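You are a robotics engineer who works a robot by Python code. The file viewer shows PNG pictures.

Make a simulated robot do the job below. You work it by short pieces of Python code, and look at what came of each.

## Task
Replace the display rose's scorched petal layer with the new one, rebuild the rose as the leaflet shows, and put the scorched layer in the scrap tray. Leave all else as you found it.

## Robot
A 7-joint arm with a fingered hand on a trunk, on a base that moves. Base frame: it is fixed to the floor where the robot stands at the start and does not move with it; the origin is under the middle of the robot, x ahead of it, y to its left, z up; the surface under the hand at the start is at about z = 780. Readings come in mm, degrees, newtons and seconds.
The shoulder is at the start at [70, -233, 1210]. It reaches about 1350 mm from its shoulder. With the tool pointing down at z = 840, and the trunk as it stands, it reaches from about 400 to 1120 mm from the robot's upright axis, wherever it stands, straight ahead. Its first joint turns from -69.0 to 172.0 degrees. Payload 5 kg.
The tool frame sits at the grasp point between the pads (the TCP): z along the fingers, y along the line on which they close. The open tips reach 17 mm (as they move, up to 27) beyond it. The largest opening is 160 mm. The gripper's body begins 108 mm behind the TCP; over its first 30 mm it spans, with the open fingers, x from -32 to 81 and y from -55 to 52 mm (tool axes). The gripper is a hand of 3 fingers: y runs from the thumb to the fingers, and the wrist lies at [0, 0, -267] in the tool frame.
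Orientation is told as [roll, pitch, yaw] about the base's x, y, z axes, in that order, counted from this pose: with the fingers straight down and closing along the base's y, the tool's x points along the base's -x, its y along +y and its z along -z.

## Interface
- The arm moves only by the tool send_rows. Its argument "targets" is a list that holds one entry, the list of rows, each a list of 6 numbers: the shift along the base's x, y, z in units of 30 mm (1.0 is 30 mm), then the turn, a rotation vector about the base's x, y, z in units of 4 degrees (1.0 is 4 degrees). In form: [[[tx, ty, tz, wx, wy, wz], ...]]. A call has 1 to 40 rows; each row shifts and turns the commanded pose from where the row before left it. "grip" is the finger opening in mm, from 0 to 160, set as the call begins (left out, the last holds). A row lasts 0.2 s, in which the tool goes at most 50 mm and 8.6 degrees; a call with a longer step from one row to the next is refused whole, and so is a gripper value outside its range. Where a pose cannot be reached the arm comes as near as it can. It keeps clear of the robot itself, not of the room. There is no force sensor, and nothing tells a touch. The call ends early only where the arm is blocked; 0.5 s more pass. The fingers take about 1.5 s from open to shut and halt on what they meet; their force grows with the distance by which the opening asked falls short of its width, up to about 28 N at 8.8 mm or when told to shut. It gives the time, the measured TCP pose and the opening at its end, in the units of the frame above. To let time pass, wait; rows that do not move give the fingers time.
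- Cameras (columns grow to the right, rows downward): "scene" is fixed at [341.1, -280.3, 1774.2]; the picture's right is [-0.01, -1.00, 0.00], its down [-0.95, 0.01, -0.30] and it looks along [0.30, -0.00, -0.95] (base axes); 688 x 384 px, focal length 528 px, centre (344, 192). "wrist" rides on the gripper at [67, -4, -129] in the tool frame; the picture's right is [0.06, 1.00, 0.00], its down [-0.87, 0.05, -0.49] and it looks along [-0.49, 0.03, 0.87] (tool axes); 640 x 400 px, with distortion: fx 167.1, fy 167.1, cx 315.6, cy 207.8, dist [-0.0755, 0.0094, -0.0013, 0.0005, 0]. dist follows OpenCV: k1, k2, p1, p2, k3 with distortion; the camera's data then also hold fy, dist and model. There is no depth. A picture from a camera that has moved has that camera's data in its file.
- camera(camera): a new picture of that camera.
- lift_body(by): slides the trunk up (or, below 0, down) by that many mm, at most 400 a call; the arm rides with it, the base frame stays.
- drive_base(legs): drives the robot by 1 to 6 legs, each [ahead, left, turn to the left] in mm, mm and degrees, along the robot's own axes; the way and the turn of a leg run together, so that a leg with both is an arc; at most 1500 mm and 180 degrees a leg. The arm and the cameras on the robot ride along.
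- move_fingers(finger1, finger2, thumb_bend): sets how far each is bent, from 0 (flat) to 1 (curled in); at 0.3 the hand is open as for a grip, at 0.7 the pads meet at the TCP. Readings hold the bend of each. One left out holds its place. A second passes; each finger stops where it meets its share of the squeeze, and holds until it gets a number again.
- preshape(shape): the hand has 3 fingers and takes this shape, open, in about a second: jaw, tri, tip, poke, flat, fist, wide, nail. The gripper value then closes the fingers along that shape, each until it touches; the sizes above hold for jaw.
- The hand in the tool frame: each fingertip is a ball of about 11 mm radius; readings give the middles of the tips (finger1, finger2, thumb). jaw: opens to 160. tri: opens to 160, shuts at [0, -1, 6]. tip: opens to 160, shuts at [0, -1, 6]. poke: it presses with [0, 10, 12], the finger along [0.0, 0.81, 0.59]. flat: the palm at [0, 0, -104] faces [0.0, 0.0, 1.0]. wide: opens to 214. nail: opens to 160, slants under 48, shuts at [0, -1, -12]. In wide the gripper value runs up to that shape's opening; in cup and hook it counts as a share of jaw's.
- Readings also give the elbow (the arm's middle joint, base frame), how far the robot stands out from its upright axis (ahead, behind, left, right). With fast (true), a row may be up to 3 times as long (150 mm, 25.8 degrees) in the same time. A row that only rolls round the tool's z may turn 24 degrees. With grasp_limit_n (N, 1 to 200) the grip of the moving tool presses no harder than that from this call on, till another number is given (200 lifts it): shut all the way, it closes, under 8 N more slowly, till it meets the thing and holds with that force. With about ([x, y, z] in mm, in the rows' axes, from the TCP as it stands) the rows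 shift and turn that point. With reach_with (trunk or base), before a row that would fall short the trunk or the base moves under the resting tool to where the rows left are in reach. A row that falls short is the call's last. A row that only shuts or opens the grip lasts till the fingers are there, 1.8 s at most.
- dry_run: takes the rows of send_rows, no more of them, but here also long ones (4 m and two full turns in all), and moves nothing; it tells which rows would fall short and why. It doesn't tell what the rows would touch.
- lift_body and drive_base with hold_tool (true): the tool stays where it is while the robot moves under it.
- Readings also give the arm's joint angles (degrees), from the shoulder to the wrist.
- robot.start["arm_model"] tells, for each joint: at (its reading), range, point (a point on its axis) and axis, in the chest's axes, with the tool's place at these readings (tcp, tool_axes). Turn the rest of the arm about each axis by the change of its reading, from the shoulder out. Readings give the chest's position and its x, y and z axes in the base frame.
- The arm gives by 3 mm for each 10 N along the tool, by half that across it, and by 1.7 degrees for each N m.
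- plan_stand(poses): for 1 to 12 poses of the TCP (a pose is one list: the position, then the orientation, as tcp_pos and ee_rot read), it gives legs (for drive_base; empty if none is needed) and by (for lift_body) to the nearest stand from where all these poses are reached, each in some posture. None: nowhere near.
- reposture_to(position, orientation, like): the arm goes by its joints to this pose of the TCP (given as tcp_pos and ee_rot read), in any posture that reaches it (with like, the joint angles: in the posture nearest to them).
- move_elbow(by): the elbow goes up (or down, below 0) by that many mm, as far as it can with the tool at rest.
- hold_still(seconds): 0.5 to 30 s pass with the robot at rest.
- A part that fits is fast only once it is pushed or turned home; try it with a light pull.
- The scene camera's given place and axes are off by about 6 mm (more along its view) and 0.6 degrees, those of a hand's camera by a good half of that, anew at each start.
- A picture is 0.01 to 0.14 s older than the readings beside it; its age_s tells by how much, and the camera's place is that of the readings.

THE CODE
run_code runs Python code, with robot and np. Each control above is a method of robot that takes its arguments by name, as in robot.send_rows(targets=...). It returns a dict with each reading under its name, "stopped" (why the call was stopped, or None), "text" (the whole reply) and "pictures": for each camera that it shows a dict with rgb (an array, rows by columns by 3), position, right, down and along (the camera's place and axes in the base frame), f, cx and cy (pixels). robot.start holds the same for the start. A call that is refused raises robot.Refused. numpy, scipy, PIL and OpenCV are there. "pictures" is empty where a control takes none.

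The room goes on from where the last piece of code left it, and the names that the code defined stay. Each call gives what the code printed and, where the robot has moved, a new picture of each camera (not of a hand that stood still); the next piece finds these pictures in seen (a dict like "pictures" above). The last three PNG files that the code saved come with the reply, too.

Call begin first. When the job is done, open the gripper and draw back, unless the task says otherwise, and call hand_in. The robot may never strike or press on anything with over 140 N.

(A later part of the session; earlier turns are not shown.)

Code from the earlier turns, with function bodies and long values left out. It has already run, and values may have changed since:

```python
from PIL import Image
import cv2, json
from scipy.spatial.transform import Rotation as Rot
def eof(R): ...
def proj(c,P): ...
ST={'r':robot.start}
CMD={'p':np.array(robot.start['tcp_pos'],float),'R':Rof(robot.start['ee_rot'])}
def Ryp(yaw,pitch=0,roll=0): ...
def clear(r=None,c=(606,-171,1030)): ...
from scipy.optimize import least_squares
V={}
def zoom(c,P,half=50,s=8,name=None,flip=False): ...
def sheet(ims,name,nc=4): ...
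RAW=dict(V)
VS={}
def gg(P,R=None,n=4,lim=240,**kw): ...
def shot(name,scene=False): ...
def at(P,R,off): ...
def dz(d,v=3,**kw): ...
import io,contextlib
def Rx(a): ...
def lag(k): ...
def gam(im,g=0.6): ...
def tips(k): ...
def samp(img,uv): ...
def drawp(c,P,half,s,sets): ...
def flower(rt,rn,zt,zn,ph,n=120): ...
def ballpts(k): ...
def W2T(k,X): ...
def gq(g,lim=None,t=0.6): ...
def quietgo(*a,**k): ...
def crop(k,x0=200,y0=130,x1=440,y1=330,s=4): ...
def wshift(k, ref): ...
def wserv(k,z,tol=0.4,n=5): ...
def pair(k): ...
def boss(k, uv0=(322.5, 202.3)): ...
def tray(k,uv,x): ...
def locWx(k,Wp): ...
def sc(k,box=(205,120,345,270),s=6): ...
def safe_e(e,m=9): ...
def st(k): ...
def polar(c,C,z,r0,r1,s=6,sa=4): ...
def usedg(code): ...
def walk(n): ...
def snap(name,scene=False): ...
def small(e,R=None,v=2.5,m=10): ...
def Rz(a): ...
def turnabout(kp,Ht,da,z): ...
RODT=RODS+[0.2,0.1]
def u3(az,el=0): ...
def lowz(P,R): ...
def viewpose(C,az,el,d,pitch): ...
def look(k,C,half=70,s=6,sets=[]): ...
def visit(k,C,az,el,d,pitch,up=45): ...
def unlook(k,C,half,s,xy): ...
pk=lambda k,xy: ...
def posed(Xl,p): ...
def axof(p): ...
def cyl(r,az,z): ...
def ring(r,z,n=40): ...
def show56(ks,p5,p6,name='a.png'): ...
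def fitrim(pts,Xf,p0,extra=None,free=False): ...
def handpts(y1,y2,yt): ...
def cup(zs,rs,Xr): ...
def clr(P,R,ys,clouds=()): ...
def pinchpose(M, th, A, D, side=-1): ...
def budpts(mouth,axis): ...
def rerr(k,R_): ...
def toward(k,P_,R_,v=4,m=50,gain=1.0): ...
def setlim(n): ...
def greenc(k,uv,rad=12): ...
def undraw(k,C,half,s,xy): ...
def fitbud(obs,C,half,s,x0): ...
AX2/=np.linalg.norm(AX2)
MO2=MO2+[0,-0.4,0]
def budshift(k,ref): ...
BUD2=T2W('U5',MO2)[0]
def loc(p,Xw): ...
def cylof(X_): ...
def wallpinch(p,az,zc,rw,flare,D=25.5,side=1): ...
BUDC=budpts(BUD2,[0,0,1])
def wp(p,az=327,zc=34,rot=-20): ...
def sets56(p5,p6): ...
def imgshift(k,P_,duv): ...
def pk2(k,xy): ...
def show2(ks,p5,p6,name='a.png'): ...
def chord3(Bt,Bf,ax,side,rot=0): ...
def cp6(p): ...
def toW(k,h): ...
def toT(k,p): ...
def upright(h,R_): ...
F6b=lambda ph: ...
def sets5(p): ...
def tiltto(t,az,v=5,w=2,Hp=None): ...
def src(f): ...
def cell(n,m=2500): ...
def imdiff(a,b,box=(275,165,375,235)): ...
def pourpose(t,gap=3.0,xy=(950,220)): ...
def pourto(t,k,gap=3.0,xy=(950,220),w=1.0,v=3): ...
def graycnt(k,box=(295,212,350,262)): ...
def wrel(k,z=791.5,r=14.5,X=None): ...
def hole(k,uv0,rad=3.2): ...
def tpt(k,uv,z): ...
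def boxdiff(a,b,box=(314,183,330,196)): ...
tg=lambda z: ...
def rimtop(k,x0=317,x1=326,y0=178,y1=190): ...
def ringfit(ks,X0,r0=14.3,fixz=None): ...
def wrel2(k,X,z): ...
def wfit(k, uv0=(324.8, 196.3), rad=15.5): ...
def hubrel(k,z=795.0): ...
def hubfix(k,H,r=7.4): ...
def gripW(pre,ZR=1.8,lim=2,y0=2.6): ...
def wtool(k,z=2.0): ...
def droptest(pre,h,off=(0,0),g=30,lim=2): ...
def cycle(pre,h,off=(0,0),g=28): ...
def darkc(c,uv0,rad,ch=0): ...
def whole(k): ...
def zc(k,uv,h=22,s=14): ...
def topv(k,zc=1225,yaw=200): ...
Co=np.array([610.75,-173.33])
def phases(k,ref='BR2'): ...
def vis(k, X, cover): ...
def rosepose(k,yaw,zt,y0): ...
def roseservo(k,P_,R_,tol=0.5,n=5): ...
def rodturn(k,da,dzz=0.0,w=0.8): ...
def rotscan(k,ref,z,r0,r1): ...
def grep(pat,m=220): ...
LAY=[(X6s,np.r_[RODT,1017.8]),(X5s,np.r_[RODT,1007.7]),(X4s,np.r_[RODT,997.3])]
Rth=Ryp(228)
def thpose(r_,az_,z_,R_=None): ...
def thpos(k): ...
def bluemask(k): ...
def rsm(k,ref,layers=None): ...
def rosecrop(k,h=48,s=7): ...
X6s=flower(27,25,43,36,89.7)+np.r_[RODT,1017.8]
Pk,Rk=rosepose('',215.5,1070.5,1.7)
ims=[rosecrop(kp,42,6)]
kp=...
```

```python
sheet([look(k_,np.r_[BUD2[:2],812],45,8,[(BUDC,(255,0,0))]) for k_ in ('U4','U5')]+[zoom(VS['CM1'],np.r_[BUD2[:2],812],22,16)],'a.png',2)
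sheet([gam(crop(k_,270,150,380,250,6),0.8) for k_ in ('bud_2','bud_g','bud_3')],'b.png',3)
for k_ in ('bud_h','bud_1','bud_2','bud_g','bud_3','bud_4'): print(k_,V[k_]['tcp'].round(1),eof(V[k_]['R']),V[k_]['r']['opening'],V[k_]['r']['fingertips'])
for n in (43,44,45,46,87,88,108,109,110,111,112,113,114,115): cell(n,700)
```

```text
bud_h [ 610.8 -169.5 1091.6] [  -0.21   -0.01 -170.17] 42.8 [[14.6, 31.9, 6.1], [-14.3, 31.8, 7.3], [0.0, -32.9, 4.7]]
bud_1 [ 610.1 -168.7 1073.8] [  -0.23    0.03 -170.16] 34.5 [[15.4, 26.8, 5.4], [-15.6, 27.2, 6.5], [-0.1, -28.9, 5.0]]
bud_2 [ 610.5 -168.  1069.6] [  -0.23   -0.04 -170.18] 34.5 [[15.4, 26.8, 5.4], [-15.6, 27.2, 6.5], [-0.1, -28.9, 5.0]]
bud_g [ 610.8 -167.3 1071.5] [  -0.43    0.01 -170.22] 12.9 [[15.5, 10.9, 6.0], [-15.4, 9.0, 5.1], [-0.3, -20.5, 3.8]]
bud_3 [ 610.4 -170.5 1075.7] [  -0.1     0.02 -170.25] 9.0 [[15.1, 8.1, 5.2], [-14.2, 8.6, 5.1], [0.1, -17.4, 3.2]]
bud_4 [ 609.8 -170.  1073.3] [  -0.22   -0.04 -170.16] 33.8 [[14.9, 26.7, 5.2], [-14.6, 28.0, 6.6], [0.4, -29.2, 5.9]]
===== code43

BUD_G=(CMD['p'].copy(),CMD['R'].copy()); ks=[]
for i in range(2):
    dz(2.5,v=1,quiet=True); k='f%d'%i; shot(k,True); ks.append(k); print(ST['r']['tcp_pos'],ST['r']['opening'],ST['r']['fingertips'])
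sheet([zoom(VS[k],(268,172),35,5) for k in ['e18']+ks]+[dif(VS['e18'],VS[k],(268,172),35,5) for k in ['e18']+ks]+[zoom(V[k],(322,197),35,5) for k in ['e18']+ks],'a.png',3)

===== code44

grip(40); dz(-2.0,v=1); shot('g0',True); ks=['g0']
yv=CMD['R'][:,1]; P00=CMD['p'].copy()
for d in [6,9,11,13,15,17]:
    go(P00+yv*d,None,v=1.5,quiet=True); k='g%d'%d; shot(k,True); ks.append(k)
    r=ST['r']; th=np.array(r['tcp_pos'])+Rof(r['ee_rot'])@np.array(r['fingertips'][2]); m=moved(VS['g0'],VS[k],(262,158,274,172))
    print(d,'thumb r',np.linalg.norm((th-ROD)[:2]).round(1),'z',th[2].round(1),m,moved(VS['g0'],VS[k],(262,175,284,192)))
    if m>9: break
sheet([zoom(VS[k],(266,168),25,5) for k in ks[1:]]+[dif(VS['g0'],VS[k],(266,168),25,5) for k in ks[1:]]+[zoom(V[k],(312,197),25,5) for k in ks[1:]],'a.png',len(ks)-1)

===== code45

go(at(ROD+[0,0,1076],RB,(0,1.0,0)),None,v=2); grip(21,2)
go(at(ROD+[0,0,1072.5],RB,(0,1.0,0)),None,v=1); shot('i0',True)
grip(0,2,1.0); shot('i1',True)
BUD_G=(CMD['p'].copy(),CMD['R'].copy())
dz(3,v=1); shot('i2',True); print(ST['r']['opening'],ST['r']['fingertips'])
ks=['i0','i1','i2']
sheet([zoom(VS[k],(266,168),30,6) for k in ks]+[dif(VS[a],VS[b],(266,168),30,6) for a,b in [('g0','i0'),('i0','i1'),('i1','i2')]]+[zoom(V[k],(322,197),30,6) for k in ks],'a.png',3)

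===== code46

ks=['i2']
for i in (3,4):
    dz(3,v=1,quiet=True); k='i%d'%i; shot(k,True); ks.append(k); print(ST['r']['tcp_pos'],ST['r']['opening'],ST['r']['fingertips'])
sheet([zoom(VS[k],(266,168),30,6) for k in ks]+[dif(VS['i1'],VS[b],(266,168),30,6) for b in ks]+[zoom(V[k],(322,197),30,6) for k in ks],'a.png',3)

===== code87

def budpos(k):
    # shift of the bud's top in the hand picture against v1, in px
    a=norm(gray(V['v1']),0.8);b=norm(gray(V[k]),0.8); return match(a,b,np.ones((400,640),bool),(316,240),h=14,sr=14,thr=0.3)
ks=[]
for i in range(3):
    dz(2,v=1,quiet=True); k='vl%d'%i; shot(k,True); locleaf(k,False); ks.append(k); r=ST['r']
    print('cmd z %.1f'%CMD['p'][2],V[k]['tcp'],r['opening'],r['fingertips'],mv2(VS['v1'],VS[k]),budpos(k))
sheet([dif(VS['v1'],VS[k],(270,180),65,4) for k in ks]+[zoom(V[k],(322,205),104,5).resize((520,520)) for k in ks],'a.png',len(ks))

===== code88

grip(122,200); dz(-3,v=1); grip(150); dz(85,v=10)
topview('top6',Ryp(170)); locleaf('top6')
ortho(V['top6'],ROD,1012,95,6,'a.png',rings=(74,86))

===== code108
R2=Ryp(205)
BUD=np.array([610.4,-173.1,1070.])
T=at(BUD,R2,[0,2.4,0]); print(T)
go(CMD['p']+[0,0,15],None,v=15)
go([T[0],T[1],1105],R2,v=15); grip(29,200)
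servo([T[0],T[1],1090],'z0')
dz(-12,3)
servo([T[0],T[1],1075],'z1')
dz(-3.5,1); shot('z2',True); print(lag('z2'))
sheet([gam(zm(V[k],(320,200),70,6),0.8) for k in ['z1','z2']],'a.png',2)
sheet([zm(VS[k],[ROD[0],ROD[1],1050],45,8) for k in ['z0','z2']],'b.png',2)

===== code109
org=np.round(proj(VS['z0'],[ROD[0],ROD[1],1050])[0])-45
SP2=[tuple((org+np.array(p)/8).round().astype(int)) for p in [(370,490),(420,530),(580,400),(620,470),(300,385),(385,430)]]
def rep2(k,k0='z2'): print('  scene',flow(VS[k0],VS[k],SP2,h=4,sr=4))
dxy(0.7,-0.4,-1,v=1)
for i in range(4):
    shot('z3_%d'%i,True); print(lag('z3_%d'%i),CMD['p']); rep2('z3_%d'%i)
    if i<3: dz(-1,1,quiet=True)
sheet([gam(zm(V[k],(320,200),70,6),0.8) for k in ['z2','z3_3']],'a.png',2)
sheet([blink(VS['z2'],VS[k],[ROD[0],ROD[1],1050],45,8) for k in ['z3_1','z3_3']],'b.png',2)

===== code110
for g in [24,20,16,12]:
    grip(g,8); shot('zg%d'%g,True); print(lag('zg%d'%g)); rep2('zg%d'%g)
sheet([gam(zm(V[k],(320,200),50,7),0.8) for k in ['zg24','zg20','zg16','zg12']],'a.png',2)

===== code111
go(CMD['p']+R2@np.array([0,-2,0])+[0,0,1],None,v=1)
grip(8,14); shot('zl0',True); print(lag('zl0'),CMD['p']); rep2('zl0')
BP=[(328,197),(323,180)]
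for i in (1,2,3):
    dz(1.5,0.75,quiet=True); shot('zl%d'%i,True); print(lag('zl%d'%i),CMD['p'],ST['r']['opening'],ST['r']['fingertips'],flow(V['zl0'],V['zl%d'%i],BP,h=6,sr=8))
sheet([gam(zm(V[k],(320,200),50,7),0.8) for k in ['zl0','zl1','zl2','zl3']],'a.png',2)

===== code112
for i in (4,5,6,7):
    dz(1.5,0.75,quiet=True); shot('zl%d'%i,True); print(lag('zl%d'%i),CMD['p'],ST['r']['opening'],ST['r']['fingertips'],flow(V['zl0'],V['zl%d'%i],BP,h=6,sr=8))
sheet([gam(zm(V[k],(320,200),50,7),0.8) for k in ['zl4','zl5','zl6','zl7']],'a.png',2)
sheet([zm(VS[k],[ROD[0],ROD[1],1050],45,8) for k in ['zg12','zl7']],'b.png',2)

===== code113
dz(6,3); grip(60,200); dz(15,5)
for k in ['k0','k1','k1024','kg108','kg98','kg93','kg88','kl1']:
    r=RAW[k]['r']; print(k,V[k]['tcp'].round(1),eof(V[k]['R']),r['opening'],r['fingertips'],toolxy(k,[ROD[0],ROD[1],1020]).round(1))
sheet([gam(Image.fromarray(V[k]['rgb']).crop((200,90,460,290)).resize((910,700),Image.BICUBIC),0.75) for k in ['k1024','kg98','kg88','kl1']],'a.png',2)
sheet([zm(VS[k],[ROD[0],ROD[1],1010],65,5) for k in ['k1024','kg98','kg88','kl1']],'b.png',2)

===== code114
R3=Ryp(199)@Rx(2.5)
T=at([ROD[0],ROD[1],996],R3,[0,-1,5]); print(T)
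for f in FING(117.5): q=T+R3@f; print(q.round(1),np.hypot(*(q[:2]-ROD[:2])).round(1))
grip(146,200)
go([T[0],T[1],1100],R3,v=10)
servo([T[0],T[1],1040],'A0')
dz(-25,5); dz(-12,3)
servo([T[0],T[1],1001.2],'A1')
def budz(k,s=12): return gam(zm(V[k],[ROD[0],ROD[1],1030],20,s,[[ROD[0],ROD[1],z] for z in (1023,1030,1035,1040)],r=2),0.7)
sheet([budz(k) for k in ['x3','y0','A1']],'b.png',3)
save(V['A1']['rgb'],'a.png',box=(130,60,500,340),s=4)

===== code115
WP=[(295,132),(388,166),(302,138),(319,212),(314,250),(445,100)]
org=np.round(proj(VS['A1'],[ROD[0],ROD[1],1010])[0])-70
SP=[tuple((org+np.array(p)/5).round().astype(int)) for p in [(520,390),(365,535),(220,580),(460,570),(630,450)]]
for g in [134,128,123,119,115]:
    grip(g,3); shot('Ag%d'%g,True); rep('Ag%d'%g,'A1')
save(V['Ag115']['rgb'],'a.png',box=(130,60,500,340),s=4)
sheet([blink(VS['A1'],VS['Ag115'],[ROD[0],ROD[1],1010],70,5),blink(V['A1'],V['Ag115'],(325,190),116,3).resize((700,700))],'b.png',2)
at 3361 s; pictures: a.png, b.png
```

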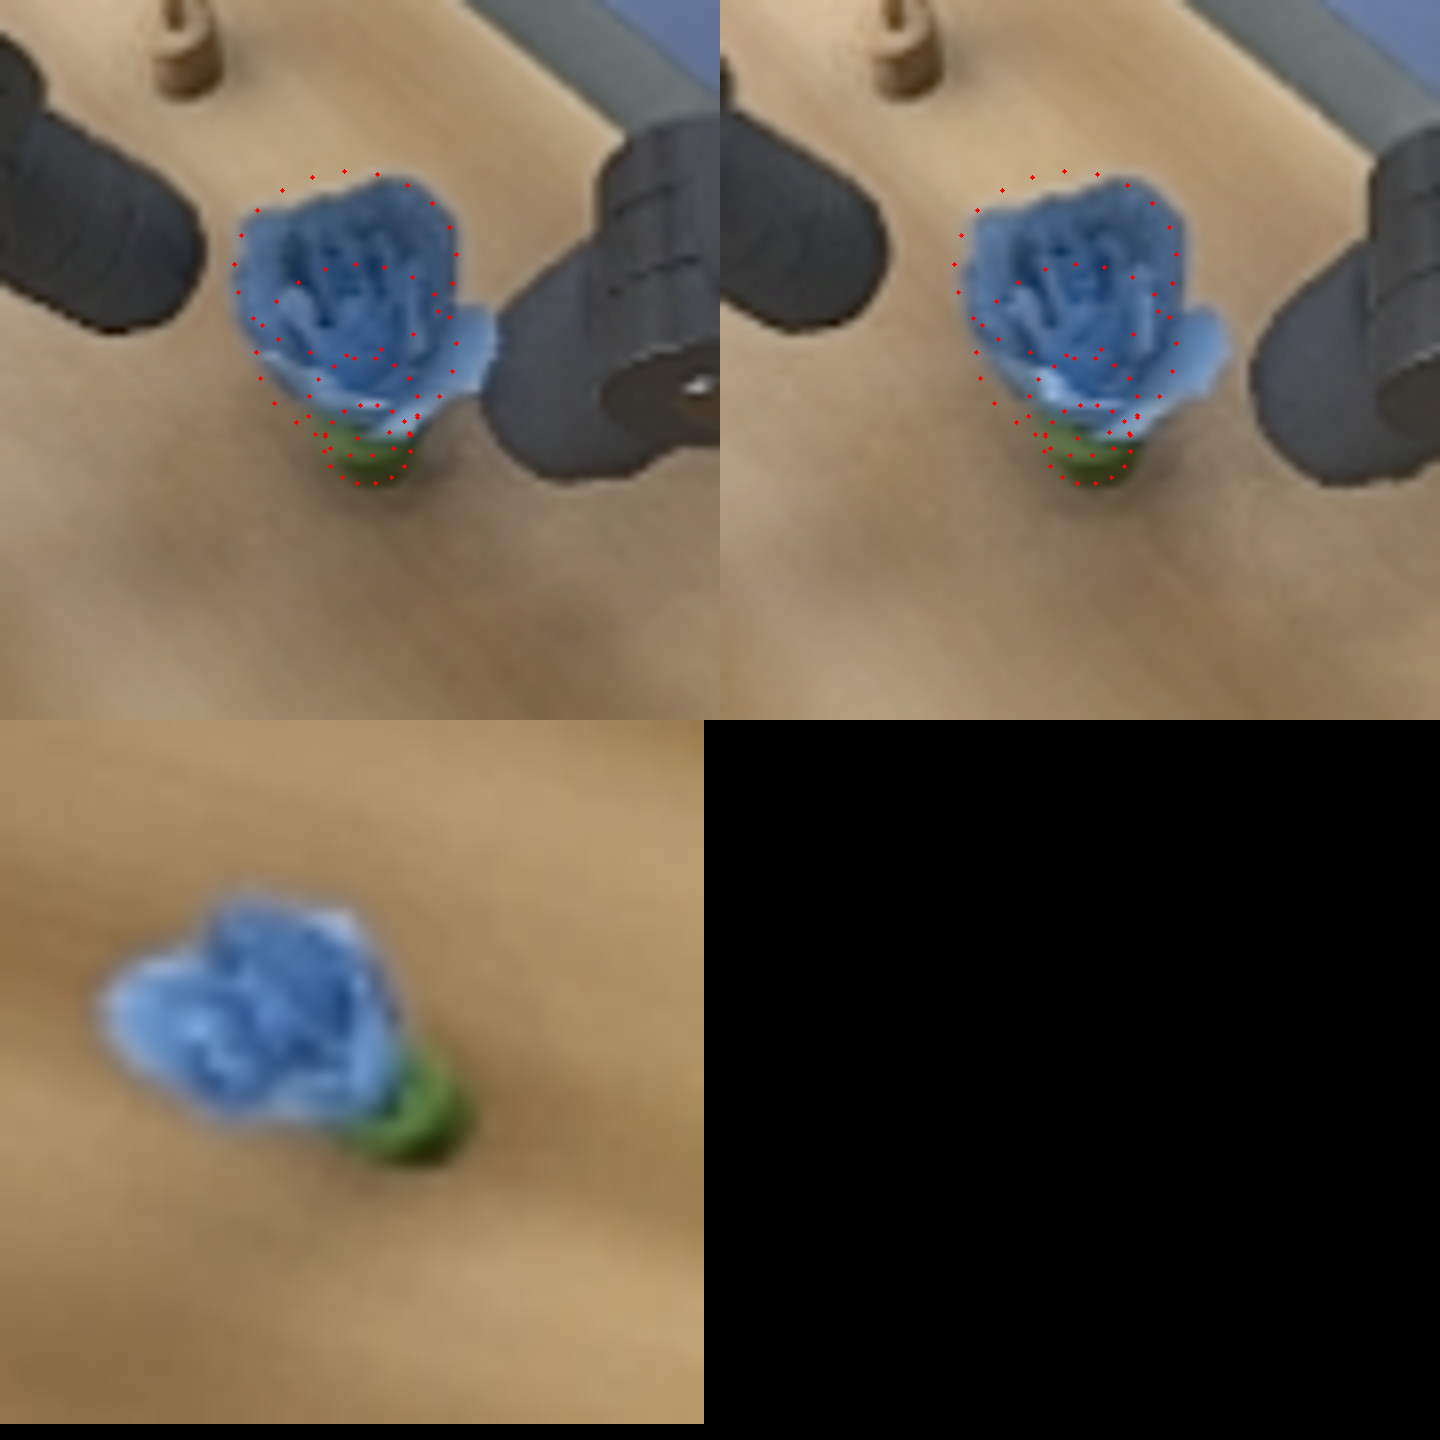

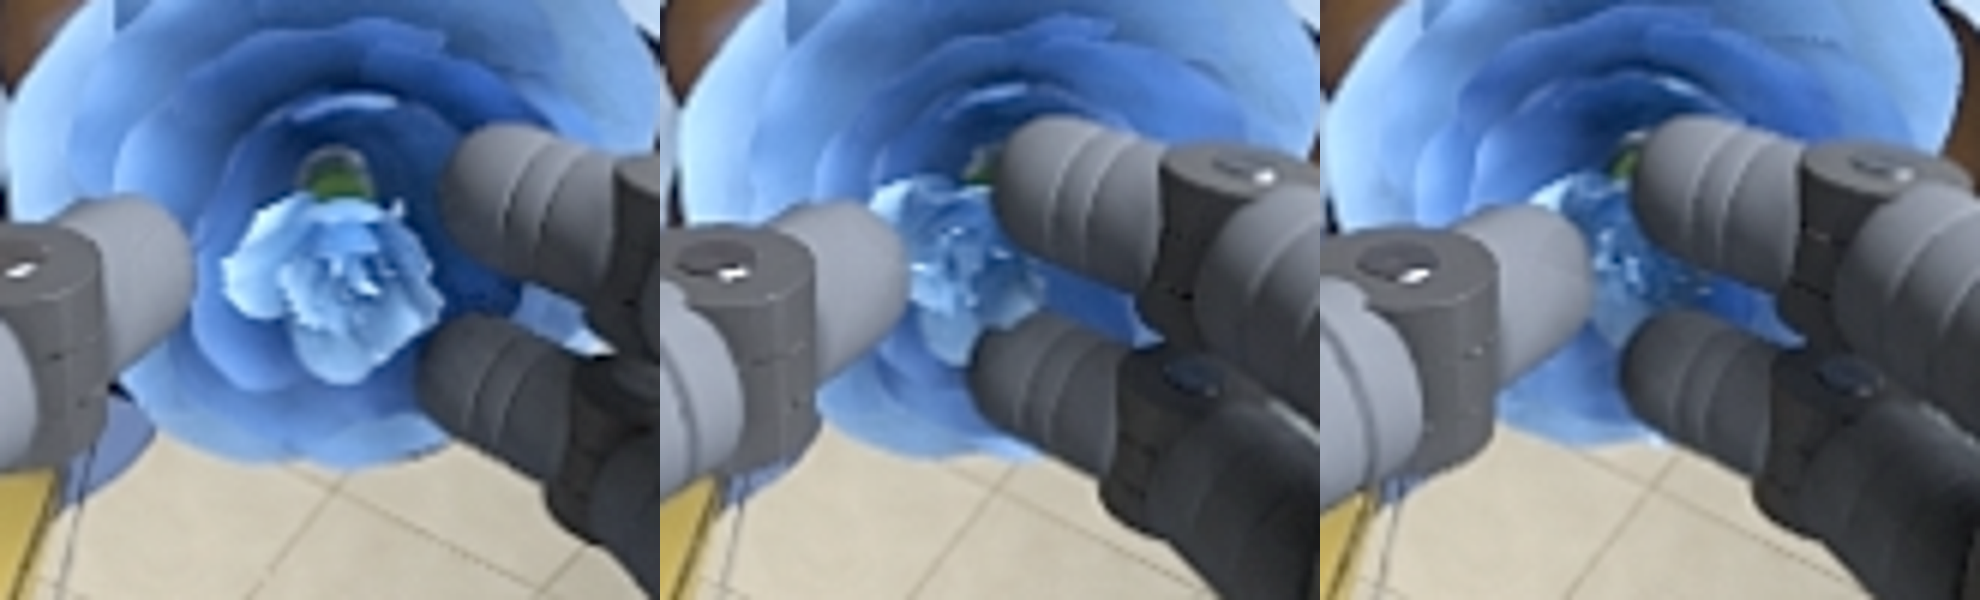

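```python
def rho3(f):
    f=np.array(f); s_=least_squares(lambda p:[np.hypot(f[i,0]-p[0],f[i,1]-p[1])-p[2]-(11,11,12)[i] for i in range(3)],[0,0,10]); return s_.x.round(1)
for k_ in ['bud_g','bud_3','e18','f0','f1','i1','i2','i3','i4','z2','z3_0','z3_3','zg24','zg20','zg16','zg12','zl0','zl1','zl2','zl3','zl4','zl5','zl6','zl7']:
    if k_ in V:
        r=RAW[k_]['r']; print(k_,V[k_]['tcp'].round(1),'raw z %.1f'%RAW[k_]['tcp'][2],round(eof(V[k_]['R'])[2]%360),r['opening'],rho3(r['fingertips']),ballpts(k_)[:,2].round(1),r['fingertips'])
for k_ in ['R5','R6','R7','S0','T4_','T5_','U0','U3']:
    r=RAW[k_]['r']; f=np.array(r['fingertips']); print(k_,f[1:],np.linalg.norm(f[1]-f[2])-23, (ballpts(k_)[1:,2]).round(1))
print(MO2,AX2,(np.array(RAW['U3']['r']['fingertips'])[1:]-MO2)@AX2)
```

```text
bud_g [ 610.8 -167.3 1071.5] raw z 1071.1 190 12.9 [ 0.7 -0.7  7.8] [1065.4 1066.3 1067.8] [[15.5, 10.9, 6.0], [-15.4, 9.0, 5.1], [-0.3, -20.5, 3.8]]
bud_3 [ 610.4 -170.5 1075.7] raw z 1075.9 190 9.0 [0.3 0.3 5.7] [1070.5 1070.6 1072.5] [[15.1, 8.1, 5.2], [-14.2, 8.6, 5.1], [0.1, -17.4, 3.2]]
e18 [ 609.3 -170.6 1071.3] raw z 1071.6 212 24.8 [-0.6  2.7 12.8] [1065.9 1065.5 1066.4] [[15.1, 20.7, 5.3], [-14.8, 21.9, 5.8], [-0.4, -22.1, 5.0]]
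f0 [ 596.8 -175.2 1031.2] raw z 1031.9 201 135.4 [45.9  3.3 73.1] [1025.5 1025.3 1025.1] [[14.5, 81.3, 6.2], [-14.1, 62.2, 6.2], [-0.3, -68.1, 5.7]]
f1 [ 596.8 -175.2 1031.2] raw z 1031.9 201 126.7 [43.   7.6 68. ] [1025.5 1025.3 1025.5] [[14.5, 81.3, 6.2], [-14.1, 62.2, 6.2], [0.0, -59.8, 5.3]]
i1 [ 609.2 -171.4 1073.1] raw z 1073.4 212 19.8 [ 0.6  3.3 11.6] [1067.2 1065.6 1068.6] [[15.7, 20.2, 5.8], [-15.2, 19.5, 7.4], [-0.2, -20.3, 4.5]]
i2 [ 610.4 -171.1 1074.3] raw z 1073.8 212 19.4 [ 0.9  3.2 11.6] [1068.4 1067.8 1070.8] [[15.7, 20.2, 5.8], [-14.8, 19.3, 6.4], [0.7, -20.4, 3.5]]
i3 [ 609.  -171.8 1078.6] raw z 1078.3 212 7.0 [1.7 2.2 7.4] [1071.4 1071.6 1073.6] [[15.6, 14.3, 7.1], [-14.5, 10.9, 7.0], [0.1, -17.2, 5.0]]
i4 [ 610.8 -170.5 1080.8] raw z 1080.2 212 6.4 [0.3 3.5 6.4] [1074.8 1074.5 1077. ] [[15.0, 12.7, 6.0], [-15.3, 11.2, 6.3], [0.3, -14.9, 3.9]]
z2 [ 608.6 -170.5 1072. ] raw z 1071.7 205 28.5 [ 0.1  2.2 16.4] [1065.6 1065.5 1067.4] [[14.4, 25.6, 6.2], [-14.5, 25.4, 6.3], [0.3, -26.2, 4.7]]
z3_0 [ 609.  -170.8 1071. ] raw z 1070.7 205 28.5 [ 0.1  2.2 16.4] [1064.7 1064.6 1066.5] [[14.4, 25.6, 6.2], [-14.5, 25.4, 6.3], [0.3, -26.2, 4.7]]
z3_3 [ 609.6 -170.5 1068.1] raw z 1068.5 205 28.7 [ 0.1  2.2 16.4] [1061.7 1061.7 1063.6] [[14.4, 25.6, 6.2], [-14.5, 25.4, 6.3], [0.3, -26.2, 4.7]]
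zg24 [ 609.7 -170.7 1068.8] raw z 1069.3 205 23.1 [-0.8  2.3 13.4] [1062.  1062.7 1064.5] [[14.5, 21.3, 6.7], [-14.8, 22.3, 6.0], [0.0, -23.1, 4.4]]
zg20 [ 609.6 -171.1 1069.1] raw z 1069.3 205 21.8 [-0.6  2.9 11.8] [1063.2 1063.  1065.5] [[14.5, 20.0, 5.8], [-14.9, 20.7, 6.0], [-0.1, -20.9, 3.7]]
zg16 [ 609.6 -171.  1069.1] raw z 1069.3 205 21.8 [-0.6  2.9 11.8] [1063.2 1063.  1065.5] [[14.5, 20.0, 5.8], [-14.9, 20.7, 6.0], [-0.1, -20.9, 3.7]]
zg12 [ 609.6 -171.  1069.1] raw z 1069.3 205 21.8 [-0.6  2.9 11.8] [1063.2 1063.  1065.5] [[14.5, 20.0, 5.8], [-14.9, 20.7, 6.0], [-0.1, -20.9, 3.7]]
zl0 [ 609.1 -169.1 1070.8] raw z 1071.7 205 14.5 [-0.2  4.9  7.9] [1065.8 1064.4 1068.2] [[15.4, 15.6, 5.0], [-14.5, 17.2, 6.3], [-0.4, -15.0, 2.7]]
zl1 [ 609.  -169.2 1071. ] raw z 1071.1 205 13.9 [-0.2  4.9  7.9] [1066.  1064.6 1068.4] [[15.4, 15.6, 5.0], [-14.5, 17.2, 6.3], [-0.4, -15.0, 2.7]]
zl2 [ 609.2 -169.2 1071.6] raw z 1071.6 205 13.3 [-0.4  4.8  7.8] [1065.1 1065.2 1069. ] [[14.9, 15.7, 6.5], [-14.5, 17.2, 6.3], [-0.4, -15.0, 2.7]]
zl3 [ 608.7 -169.6 1072.2] raw z 1071.9 205 12.9 [-0.4  4.8  7.8] [1065.6 1065.8 1069.7] [[14.9, 15.7, 6.5], [-14.5, 17.2, 6.3], [-0.4, -15.0, 2.7]]
zl4 [ 609.  -169.1 1076.7] raw z 1076.6 205 11.9 [-0.5  5.2  6.9] [1070.5 1070.3 1073.6] [[14.9, 14.3, 6.0], [-15.1, 15.6, 6.2], [0.0, -13.7, 3.2]]
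zl5 [ 608.4 -169.2 1077.1] raw z 1077.7 205 9.9 [-0.5  5.7  6.7] [1071.  1070.8 1073.9] [[14.9, 14.3, 6.0], [-15.1, 15.6, 6.2], [0.2, -13.0, 3.3]]
zl6 [ 608.5 -169.4 1077.8] raw z 1078.2 205 9.1 [-0.5  5.7  6.7] [1071.7 1071.5 1074.6] [[14.9, 14.3, 6.0], [-15.1, 15.6, 6.2], [0.2, -13.0, 3.3]]
zl7 [ 608.9 -168.7 1079.8] raw z 1080.1 205 5.8 [-0.9  4.6  7. ] [1074.3 1073.5 1074.6] [[15.1, 12.8, 5.4], [-15.1, 15.6, 6.2], [0.9, -14.3, 5.3]]
R5 [[-15.8  27.6   9.4]
 [  0.7 -15.8   5.5]] 23.59420564834216 [804.8 808.5]
R6 [[-15.8  27.6   9.4]
 [  0.7 -15.8   5.5]] 23.59420564834216 [812.4 816. ]
R7 [[-15.8  27.6   9.4]
 [  0.7 -15.8   5.5]] 23.59420564834216 [835.8 839.4]
S0 [[-15.8  27.6   9.4]
 [  0.7 -15.8   5.5]] 23.59420564834216 [832.  834.4]
T4_ [[-15.9  22.6   7.9]
 [ -0.3 -22.    4.6]] 24.364649265037315 [802.6 804.5]
T5_ [[-15.9  22.6   7.9]
 [ -0.3 -22.    4.6]] 24.364649265037315 [808.2 810.2]
U0 [[-15.9  22.6   7.9]
 [ -0.3 -22.    4.6]] 24.364649265037315 [841.4 843.2]
U3 [[-15.9  22.6   7.9]
 [ -0.3 -22.    4.6]] 24.364649265037315 [819.7 820.2]
[-5.69 -0.76 38.02] [-0.06  0.04 -1.  ] [31.64 32.1 ]
at 3361 s; pictures: none, as the robot has not moved
```

```python
Rb_=Ryp(199); ROFF=V['CM1']['R'].T@CMD['R']; POFF=CMD['p']-V['CM1']['tcp']; print(POFF,Rot.from_matrix(ROFF).as_rotvec()*57.3)
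with contextlib.redirect_stdout(io.StringIO()):
    dz(35,v=12,quiet=True); gq(50,200); gg(np.r_[740,70,1135],Rb_@ROFF,n=3,v=25); gg(np.r_[735,270,1000],None,n=3,v=25); gg(np.r_[BUD2[:2],890]+POFF,None,n=2,v=18)
shot('DA0',True); print(V['DA0']['tcp'],eof(V['DA0']['R']),clear(),BUD2)
BUDC=budpts(np.r_[BUD2[:2],788.3],[0,0,1])
sheet([drawp(V['DA0'],np.r_[BUD2[:2],815],30,13,[(BUDC,(255,0,0))]),drawp(VS['DA0'],np.r_[BUD2[:2],815],26,15,[(BUDC,(255,0,0))])],'a.png',2)
```

```text
[-4.58  1.56  3.82] [ 1.97 -0.36  1.06]
[725.95 289.43 890.43] [  -0.09   -0.39 -160.93] [432, 424, 498, 487, 480] [725.48 290.08 787.59]
at 3376 s; pictures: scene, wrist, a.png
```

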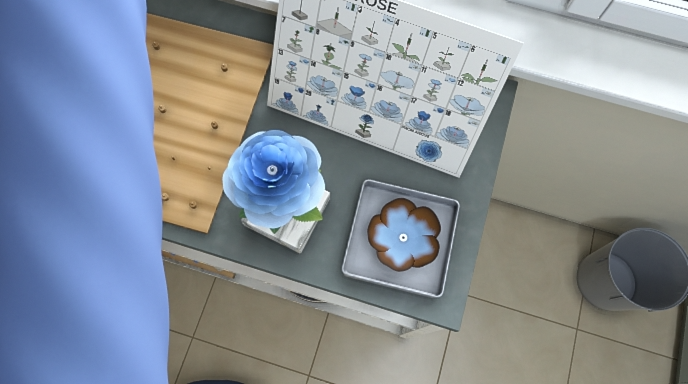

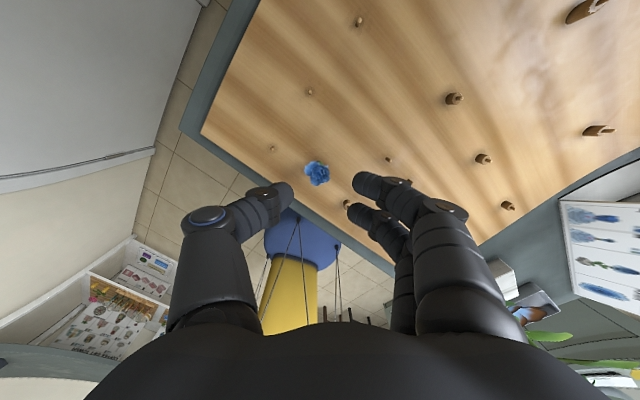

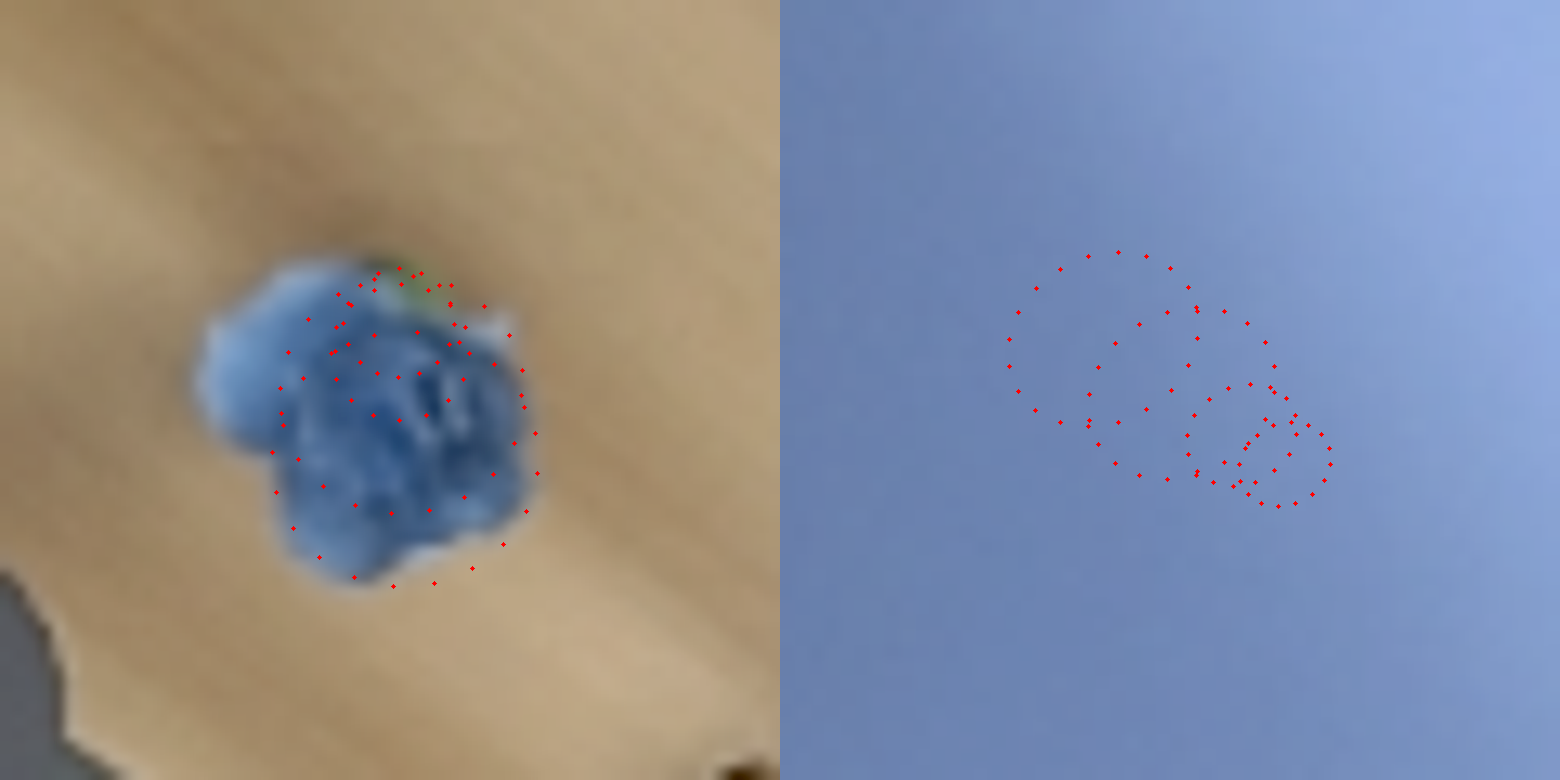

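```python
Rb_=Ryp(175); MZ=788.0; BUD3=np.r_[BUD2[:2],MZ]; MT=np.array([0,2.4,42.8])
gq(44,200)
quietgo(CMD['p']+at(BUD3,Rb_,MT)+[0,0,28]-V['DA0']['tcp'],Rb_@V['DA0']['R'].T@CMD['R'],v=10,w=4); shot('DA1'); print(V['DA1']['tcp']-at(BUD3,Rb_,MT),rerr('DA1',Rb_))
toward('DA1',at(BUD3,Rb_,MT)+[0,0,12],Rb_,v=4,m=25); shot('DA2'); print(V['DA2']['tcp']-at(BUD3,Rb_,MT),rerr('DA2',Rb_))
def sockpts(m_,a_=(0,0,1)):
    Rq=Rot.align_vectors([a_],[[0,0,1]])[0].as_matrix(); return np.vstack([ring(6,0,24),ring(7.2,11,24)])@Rq.T+m_
sheet([gam(drawp(V[k_],BUD3+[0,0,22],22,18,[(sockpts(BUD3),(255,0,0)),(np.array([BUD3+[0,0,45]]),(255,255,0))]),0.8) for k_ in ('DA1','DA2')],'a.png',2)
```

```text
[ 1.18 -0.13 28.17] [ 0.13  0.41 -0.15]
[ 0.83 -1.09 13.03] [ 0.11 -0.21 -0.12]
at 3382 s; pictures: scene, wrist, a.png
```

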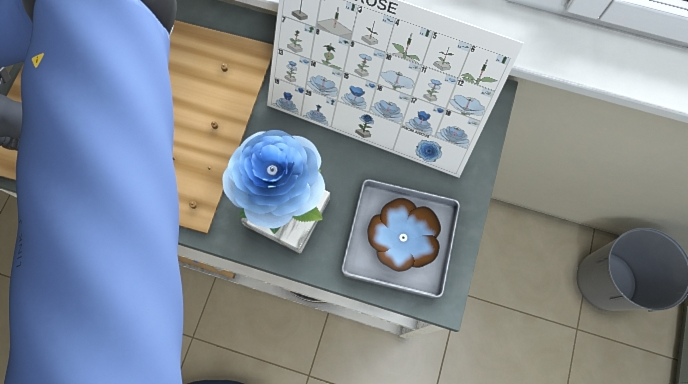

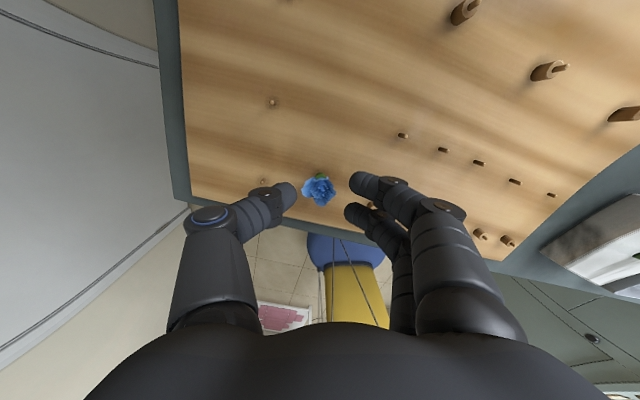

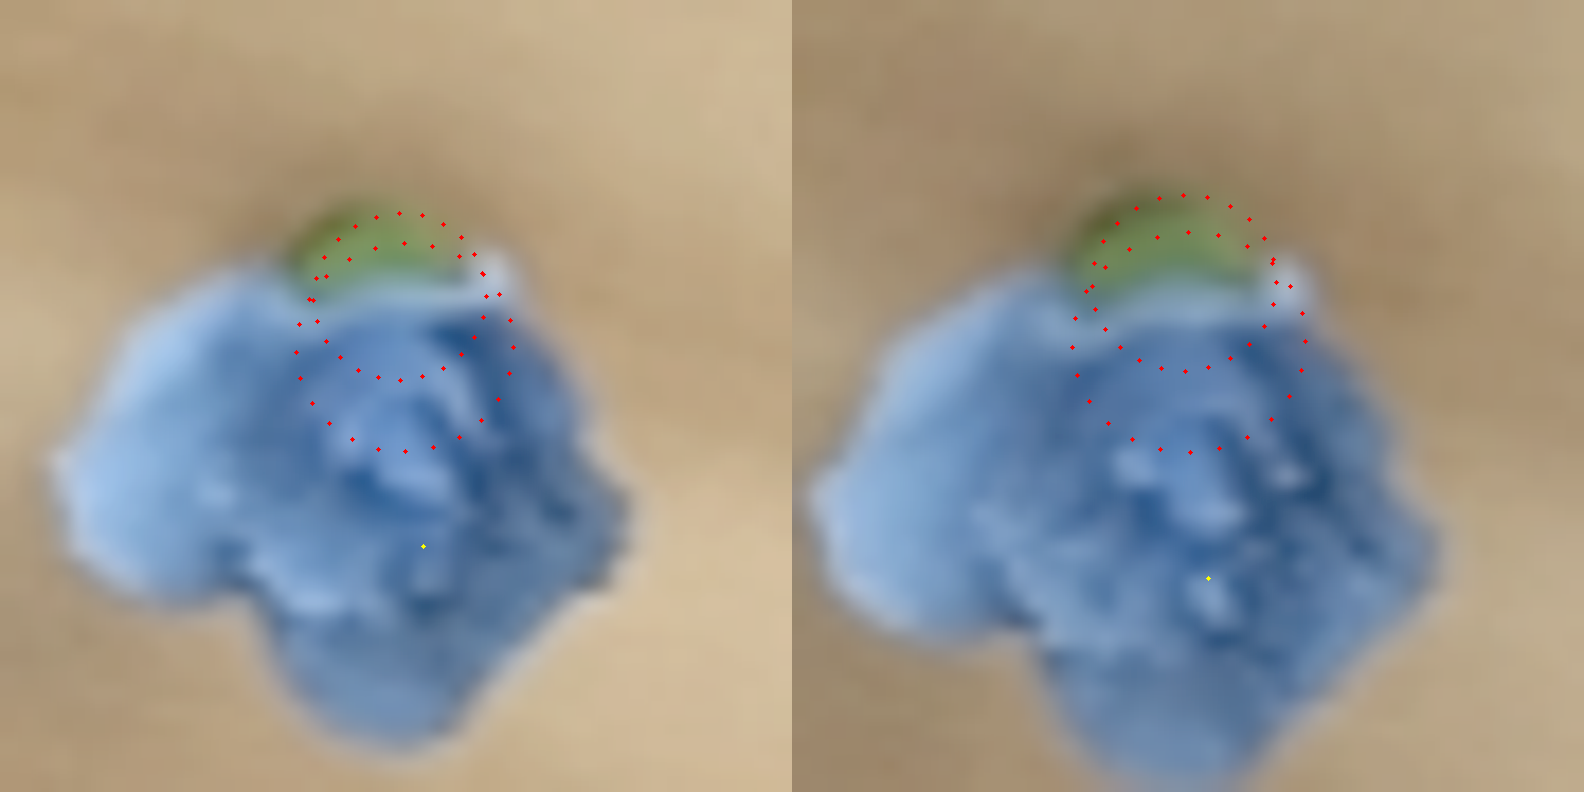

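```python
def sockfit(k,M_,rr=6.0,free=False,span=62,verbose=False):
    # near arc of the socket's mouth, in the plane through M_ (world)
    c_=V[k]; I=c_['rgb'].astype(np.float32); G_=((I[...,1]-I[...,0])/(I[...,1]+I[...,0]+10)).astype(np.float32)
    d_=c_['position'][:2]-M_[:2]; a0=np.degrees(np.arctan2(d_[1],d_[0])); pts=[]
    for a_ in np.arange(-span,span+1,6)+a0:
        rs_=np.arange(2.5,10.5,0.05); X_=M_+np.c_[rs_*np.cos(np.radians(a_)),rs_*np.sin(np.radians(a_)),0*rs_]; p_=samp(G_,proj(c_,X_))
        hi=p_[:60].max(); lo=np.median(p_[-25:]); j=np.where(p_>(hi+lo)/2)[0]
        if len(j) and hi-lo>0.06 and j[-1]<len(rs_)-5: pts.append(X_[j[-1]])
    pts=np.array(pts)
    s_=least_squares(lambda p:np.r_[np.hypot(*(pts[:,:2]-p[:2]).T)-p[2],(p[2]-rr)*(0.01 if free else 30)],np.r_[M_[:2],rr],loss='soft_l1',f_scale=0.2)
    if verbose: print(len(pts),s_.x,np.abs(s_.fun).max())
    return np.r_[s_.x[:2],M_[2]]
for k_ in ('DA1','DA2'):
    m_=sockfit(k_,BUD3,verbose=True); m_=sockfit(k_,m_,verbose=True); sockfit(k_,m_,free=True,verbose=True); print(W2T(k_,m_)[0])
kp='DA2'; ks=[]
for yw in (130,85,40,-5):
    R_=Ryp(yw); quietgo(CMD['p']+at(BUD3,R_,MT)+[0,0,20]-V[kp]['tcp'],R_@V[kp]['R'].T@CMD['R'],v=8,w=7); kp='DB%d'%yw; shot(kp); ks.append(kp)
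    try:
        m_=sockfit(kp,BUD3); m_=sockfit(kp,m_,verbose=True); print(yw,clear())
    except Exception as e: print(yw,e)
sheet([gam(drawp(V[k_],BUD3+[0,0,22],22,12,[(sockpts(np.r_[725.7,288.9,MZ]),(255,0,0)),(np.array([np.r_[725.7,288.9,MZ+45]]),(255,255,0))]),0.8) for k_ in ['DA2']+ks],'a.png',3)
```

```text
21 [725.27 291.78   6.  ] 0.5334351722928439
21 [725.3  292.02   6.  ] 0.5218835216087303
21 [725.02 292.07   6.26] 0.3852752316410655
[-2.06  0.33 70.95]
21 [724.97 291.45   6.  ] 0.12552226150166756
21 [724.88 291.74   6.  ] 0.1947230782741336
21 [724.68 291.78   6.18] 0.18948069641475485
[-1.46 -0.35 55.84]
21 [725.47 293.55   6.  ] 0.16792519747948464
130 [346, 344, 489, 482, 481]
21 [726.83 294.48   6.  ] 0.08461784486887147
85 [325, 325, 490, 482, 481]
21 [728.41 293.66   6.  ] 0.14667126352174975
40 [326, 325, 486, 479, 477]
21 [728.97 292.71   6.  ] 0.38277953754577076
-5 [328, 326, 484, 477, 475]
at 3392 s; pictures: scene, wrist, a.png
```

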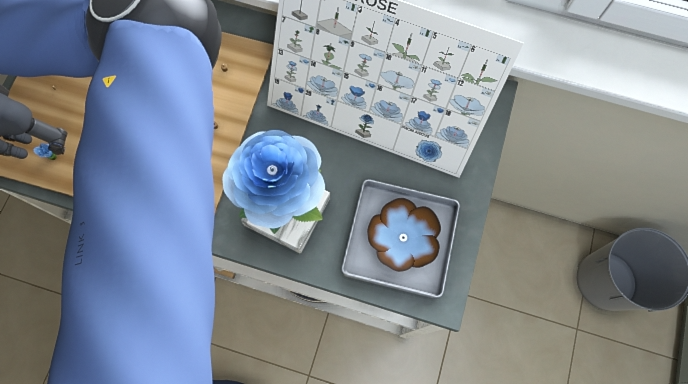

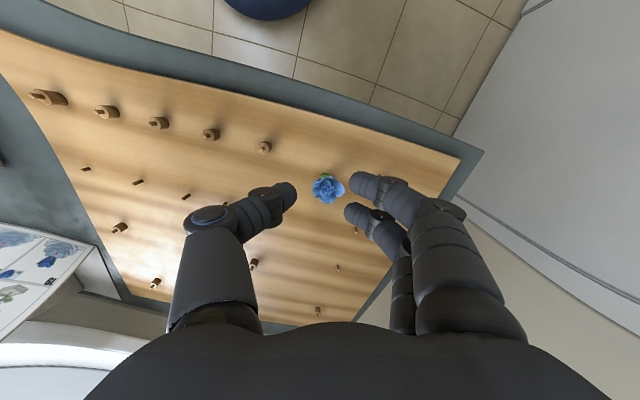

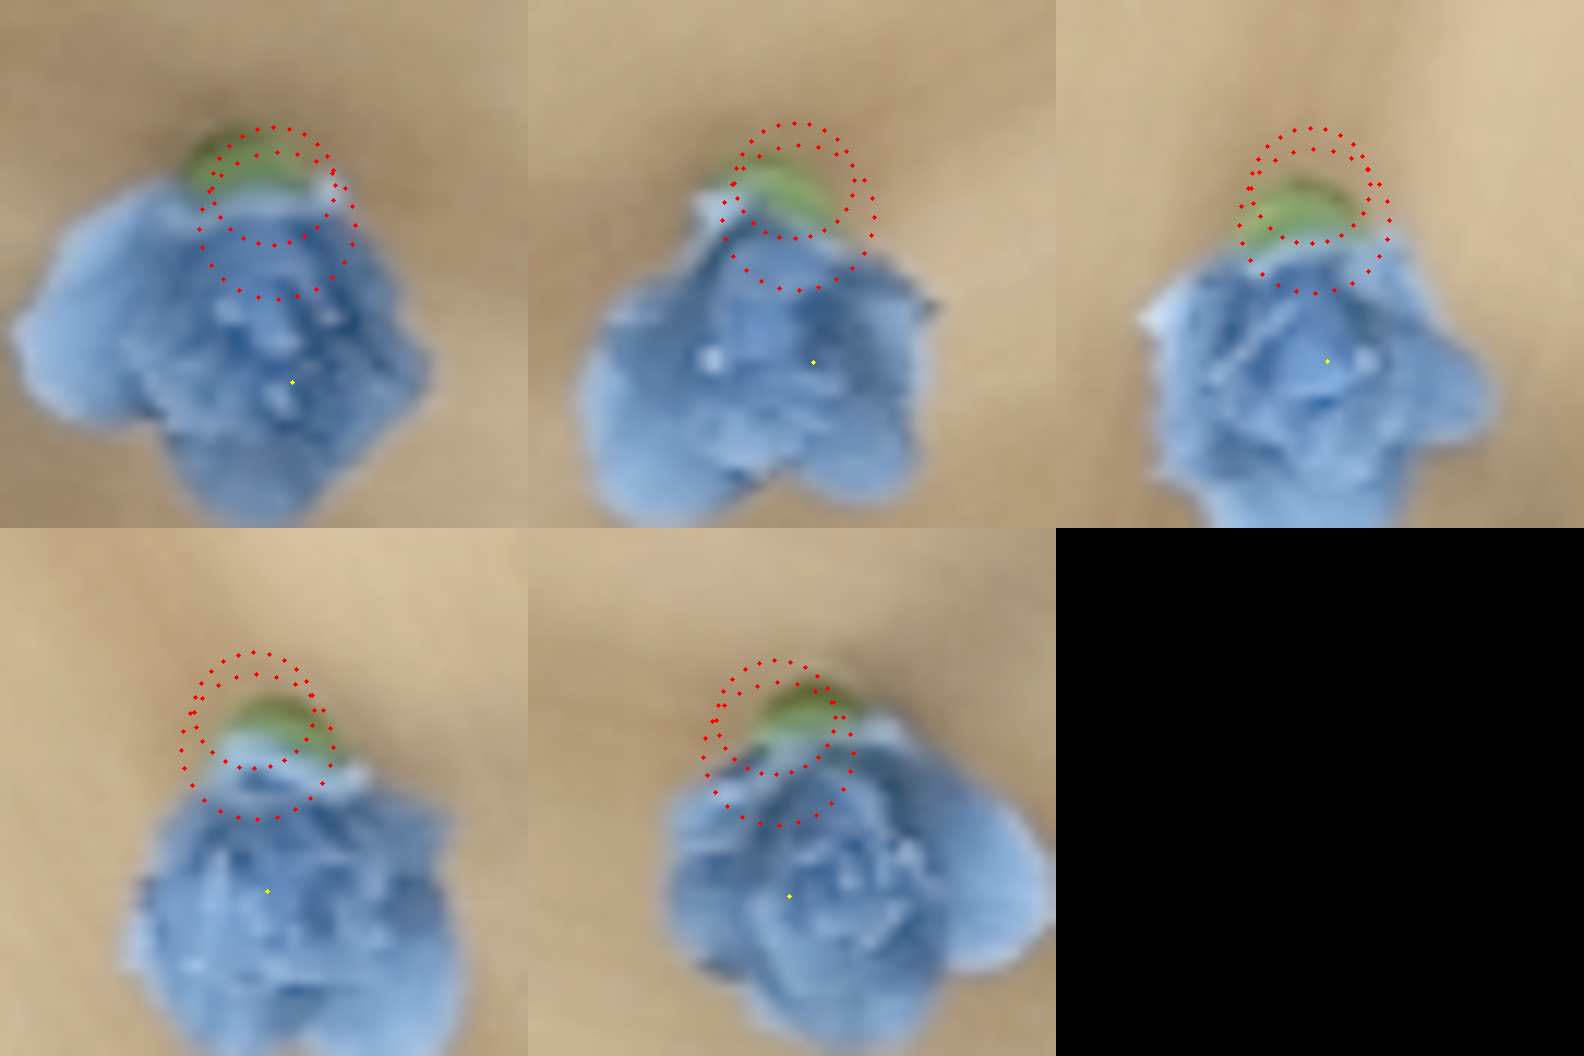

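```python
kk_=['DA1','DA2','DB130','DB85','DB40','DB-5']; E_=[]
for k_ in kk_:
    m_=sockfit(k_,BUD3); m_=sockfit(k_,m_); m_=sockfit(k_,m_); E_.append(m_)
s_=least_squares(lambda p:np.concatenate([(E_[i]-V[k_]['R']@np.r_[p[2:4],0])[:2]-p[:2] for i,k_ in enumerate(kk_)]),[727,292,0,0]); print(s_.x,s_.fun.round(2))
BUD3=np.r_[s_.x[:2],MZ]; SB=np.r_[s_.x[2:4],0]
def orth(k,C_,z_,half=14,s=12):
    a_=np.arange(-half,half,1/s); X_,Y_=np.meshgrid(-a_,-a_,indexing='ij'); P_=np.stack([C_[0]+X_,C_[1]+Y_,np.full(X_.shape,z_,float)],-1); uv=proj(V[k],P_.reshape(-1,3)).reshape(*X_.shape,2).astype(np.float32)
    im=cv2.remap(V[k]['rgb'],uv[...,0],uv[...,1],cv2.INTER_CUBIC).copy(); cv2.drawMarker(im,(half*s,half*s),(255,0,0),cv2.MARKER_CROSS,10,1); return Image.fromarray(im)
sheet([orth(k_,(725.5,360),MZ) for k_ in kk_[1:]]+[orth(k_,(774,213),MZ) for k_ in kk_[1:]]+[orth(k_,(802,339),MZ) for k_ in kk_[1:]]+[orth(k_,BUD3,MZ) for k_ in kk_[1:]],'a.png',5)
```

```text
[727.18 292.43  -2.02   0.53] [ 0.2  -0.01 -0.23 -0.29  0.03  0.04  0.2   0.36  0.05 -0.25 -0.25  0.15]
at 3392 s; pictures: a.png
```

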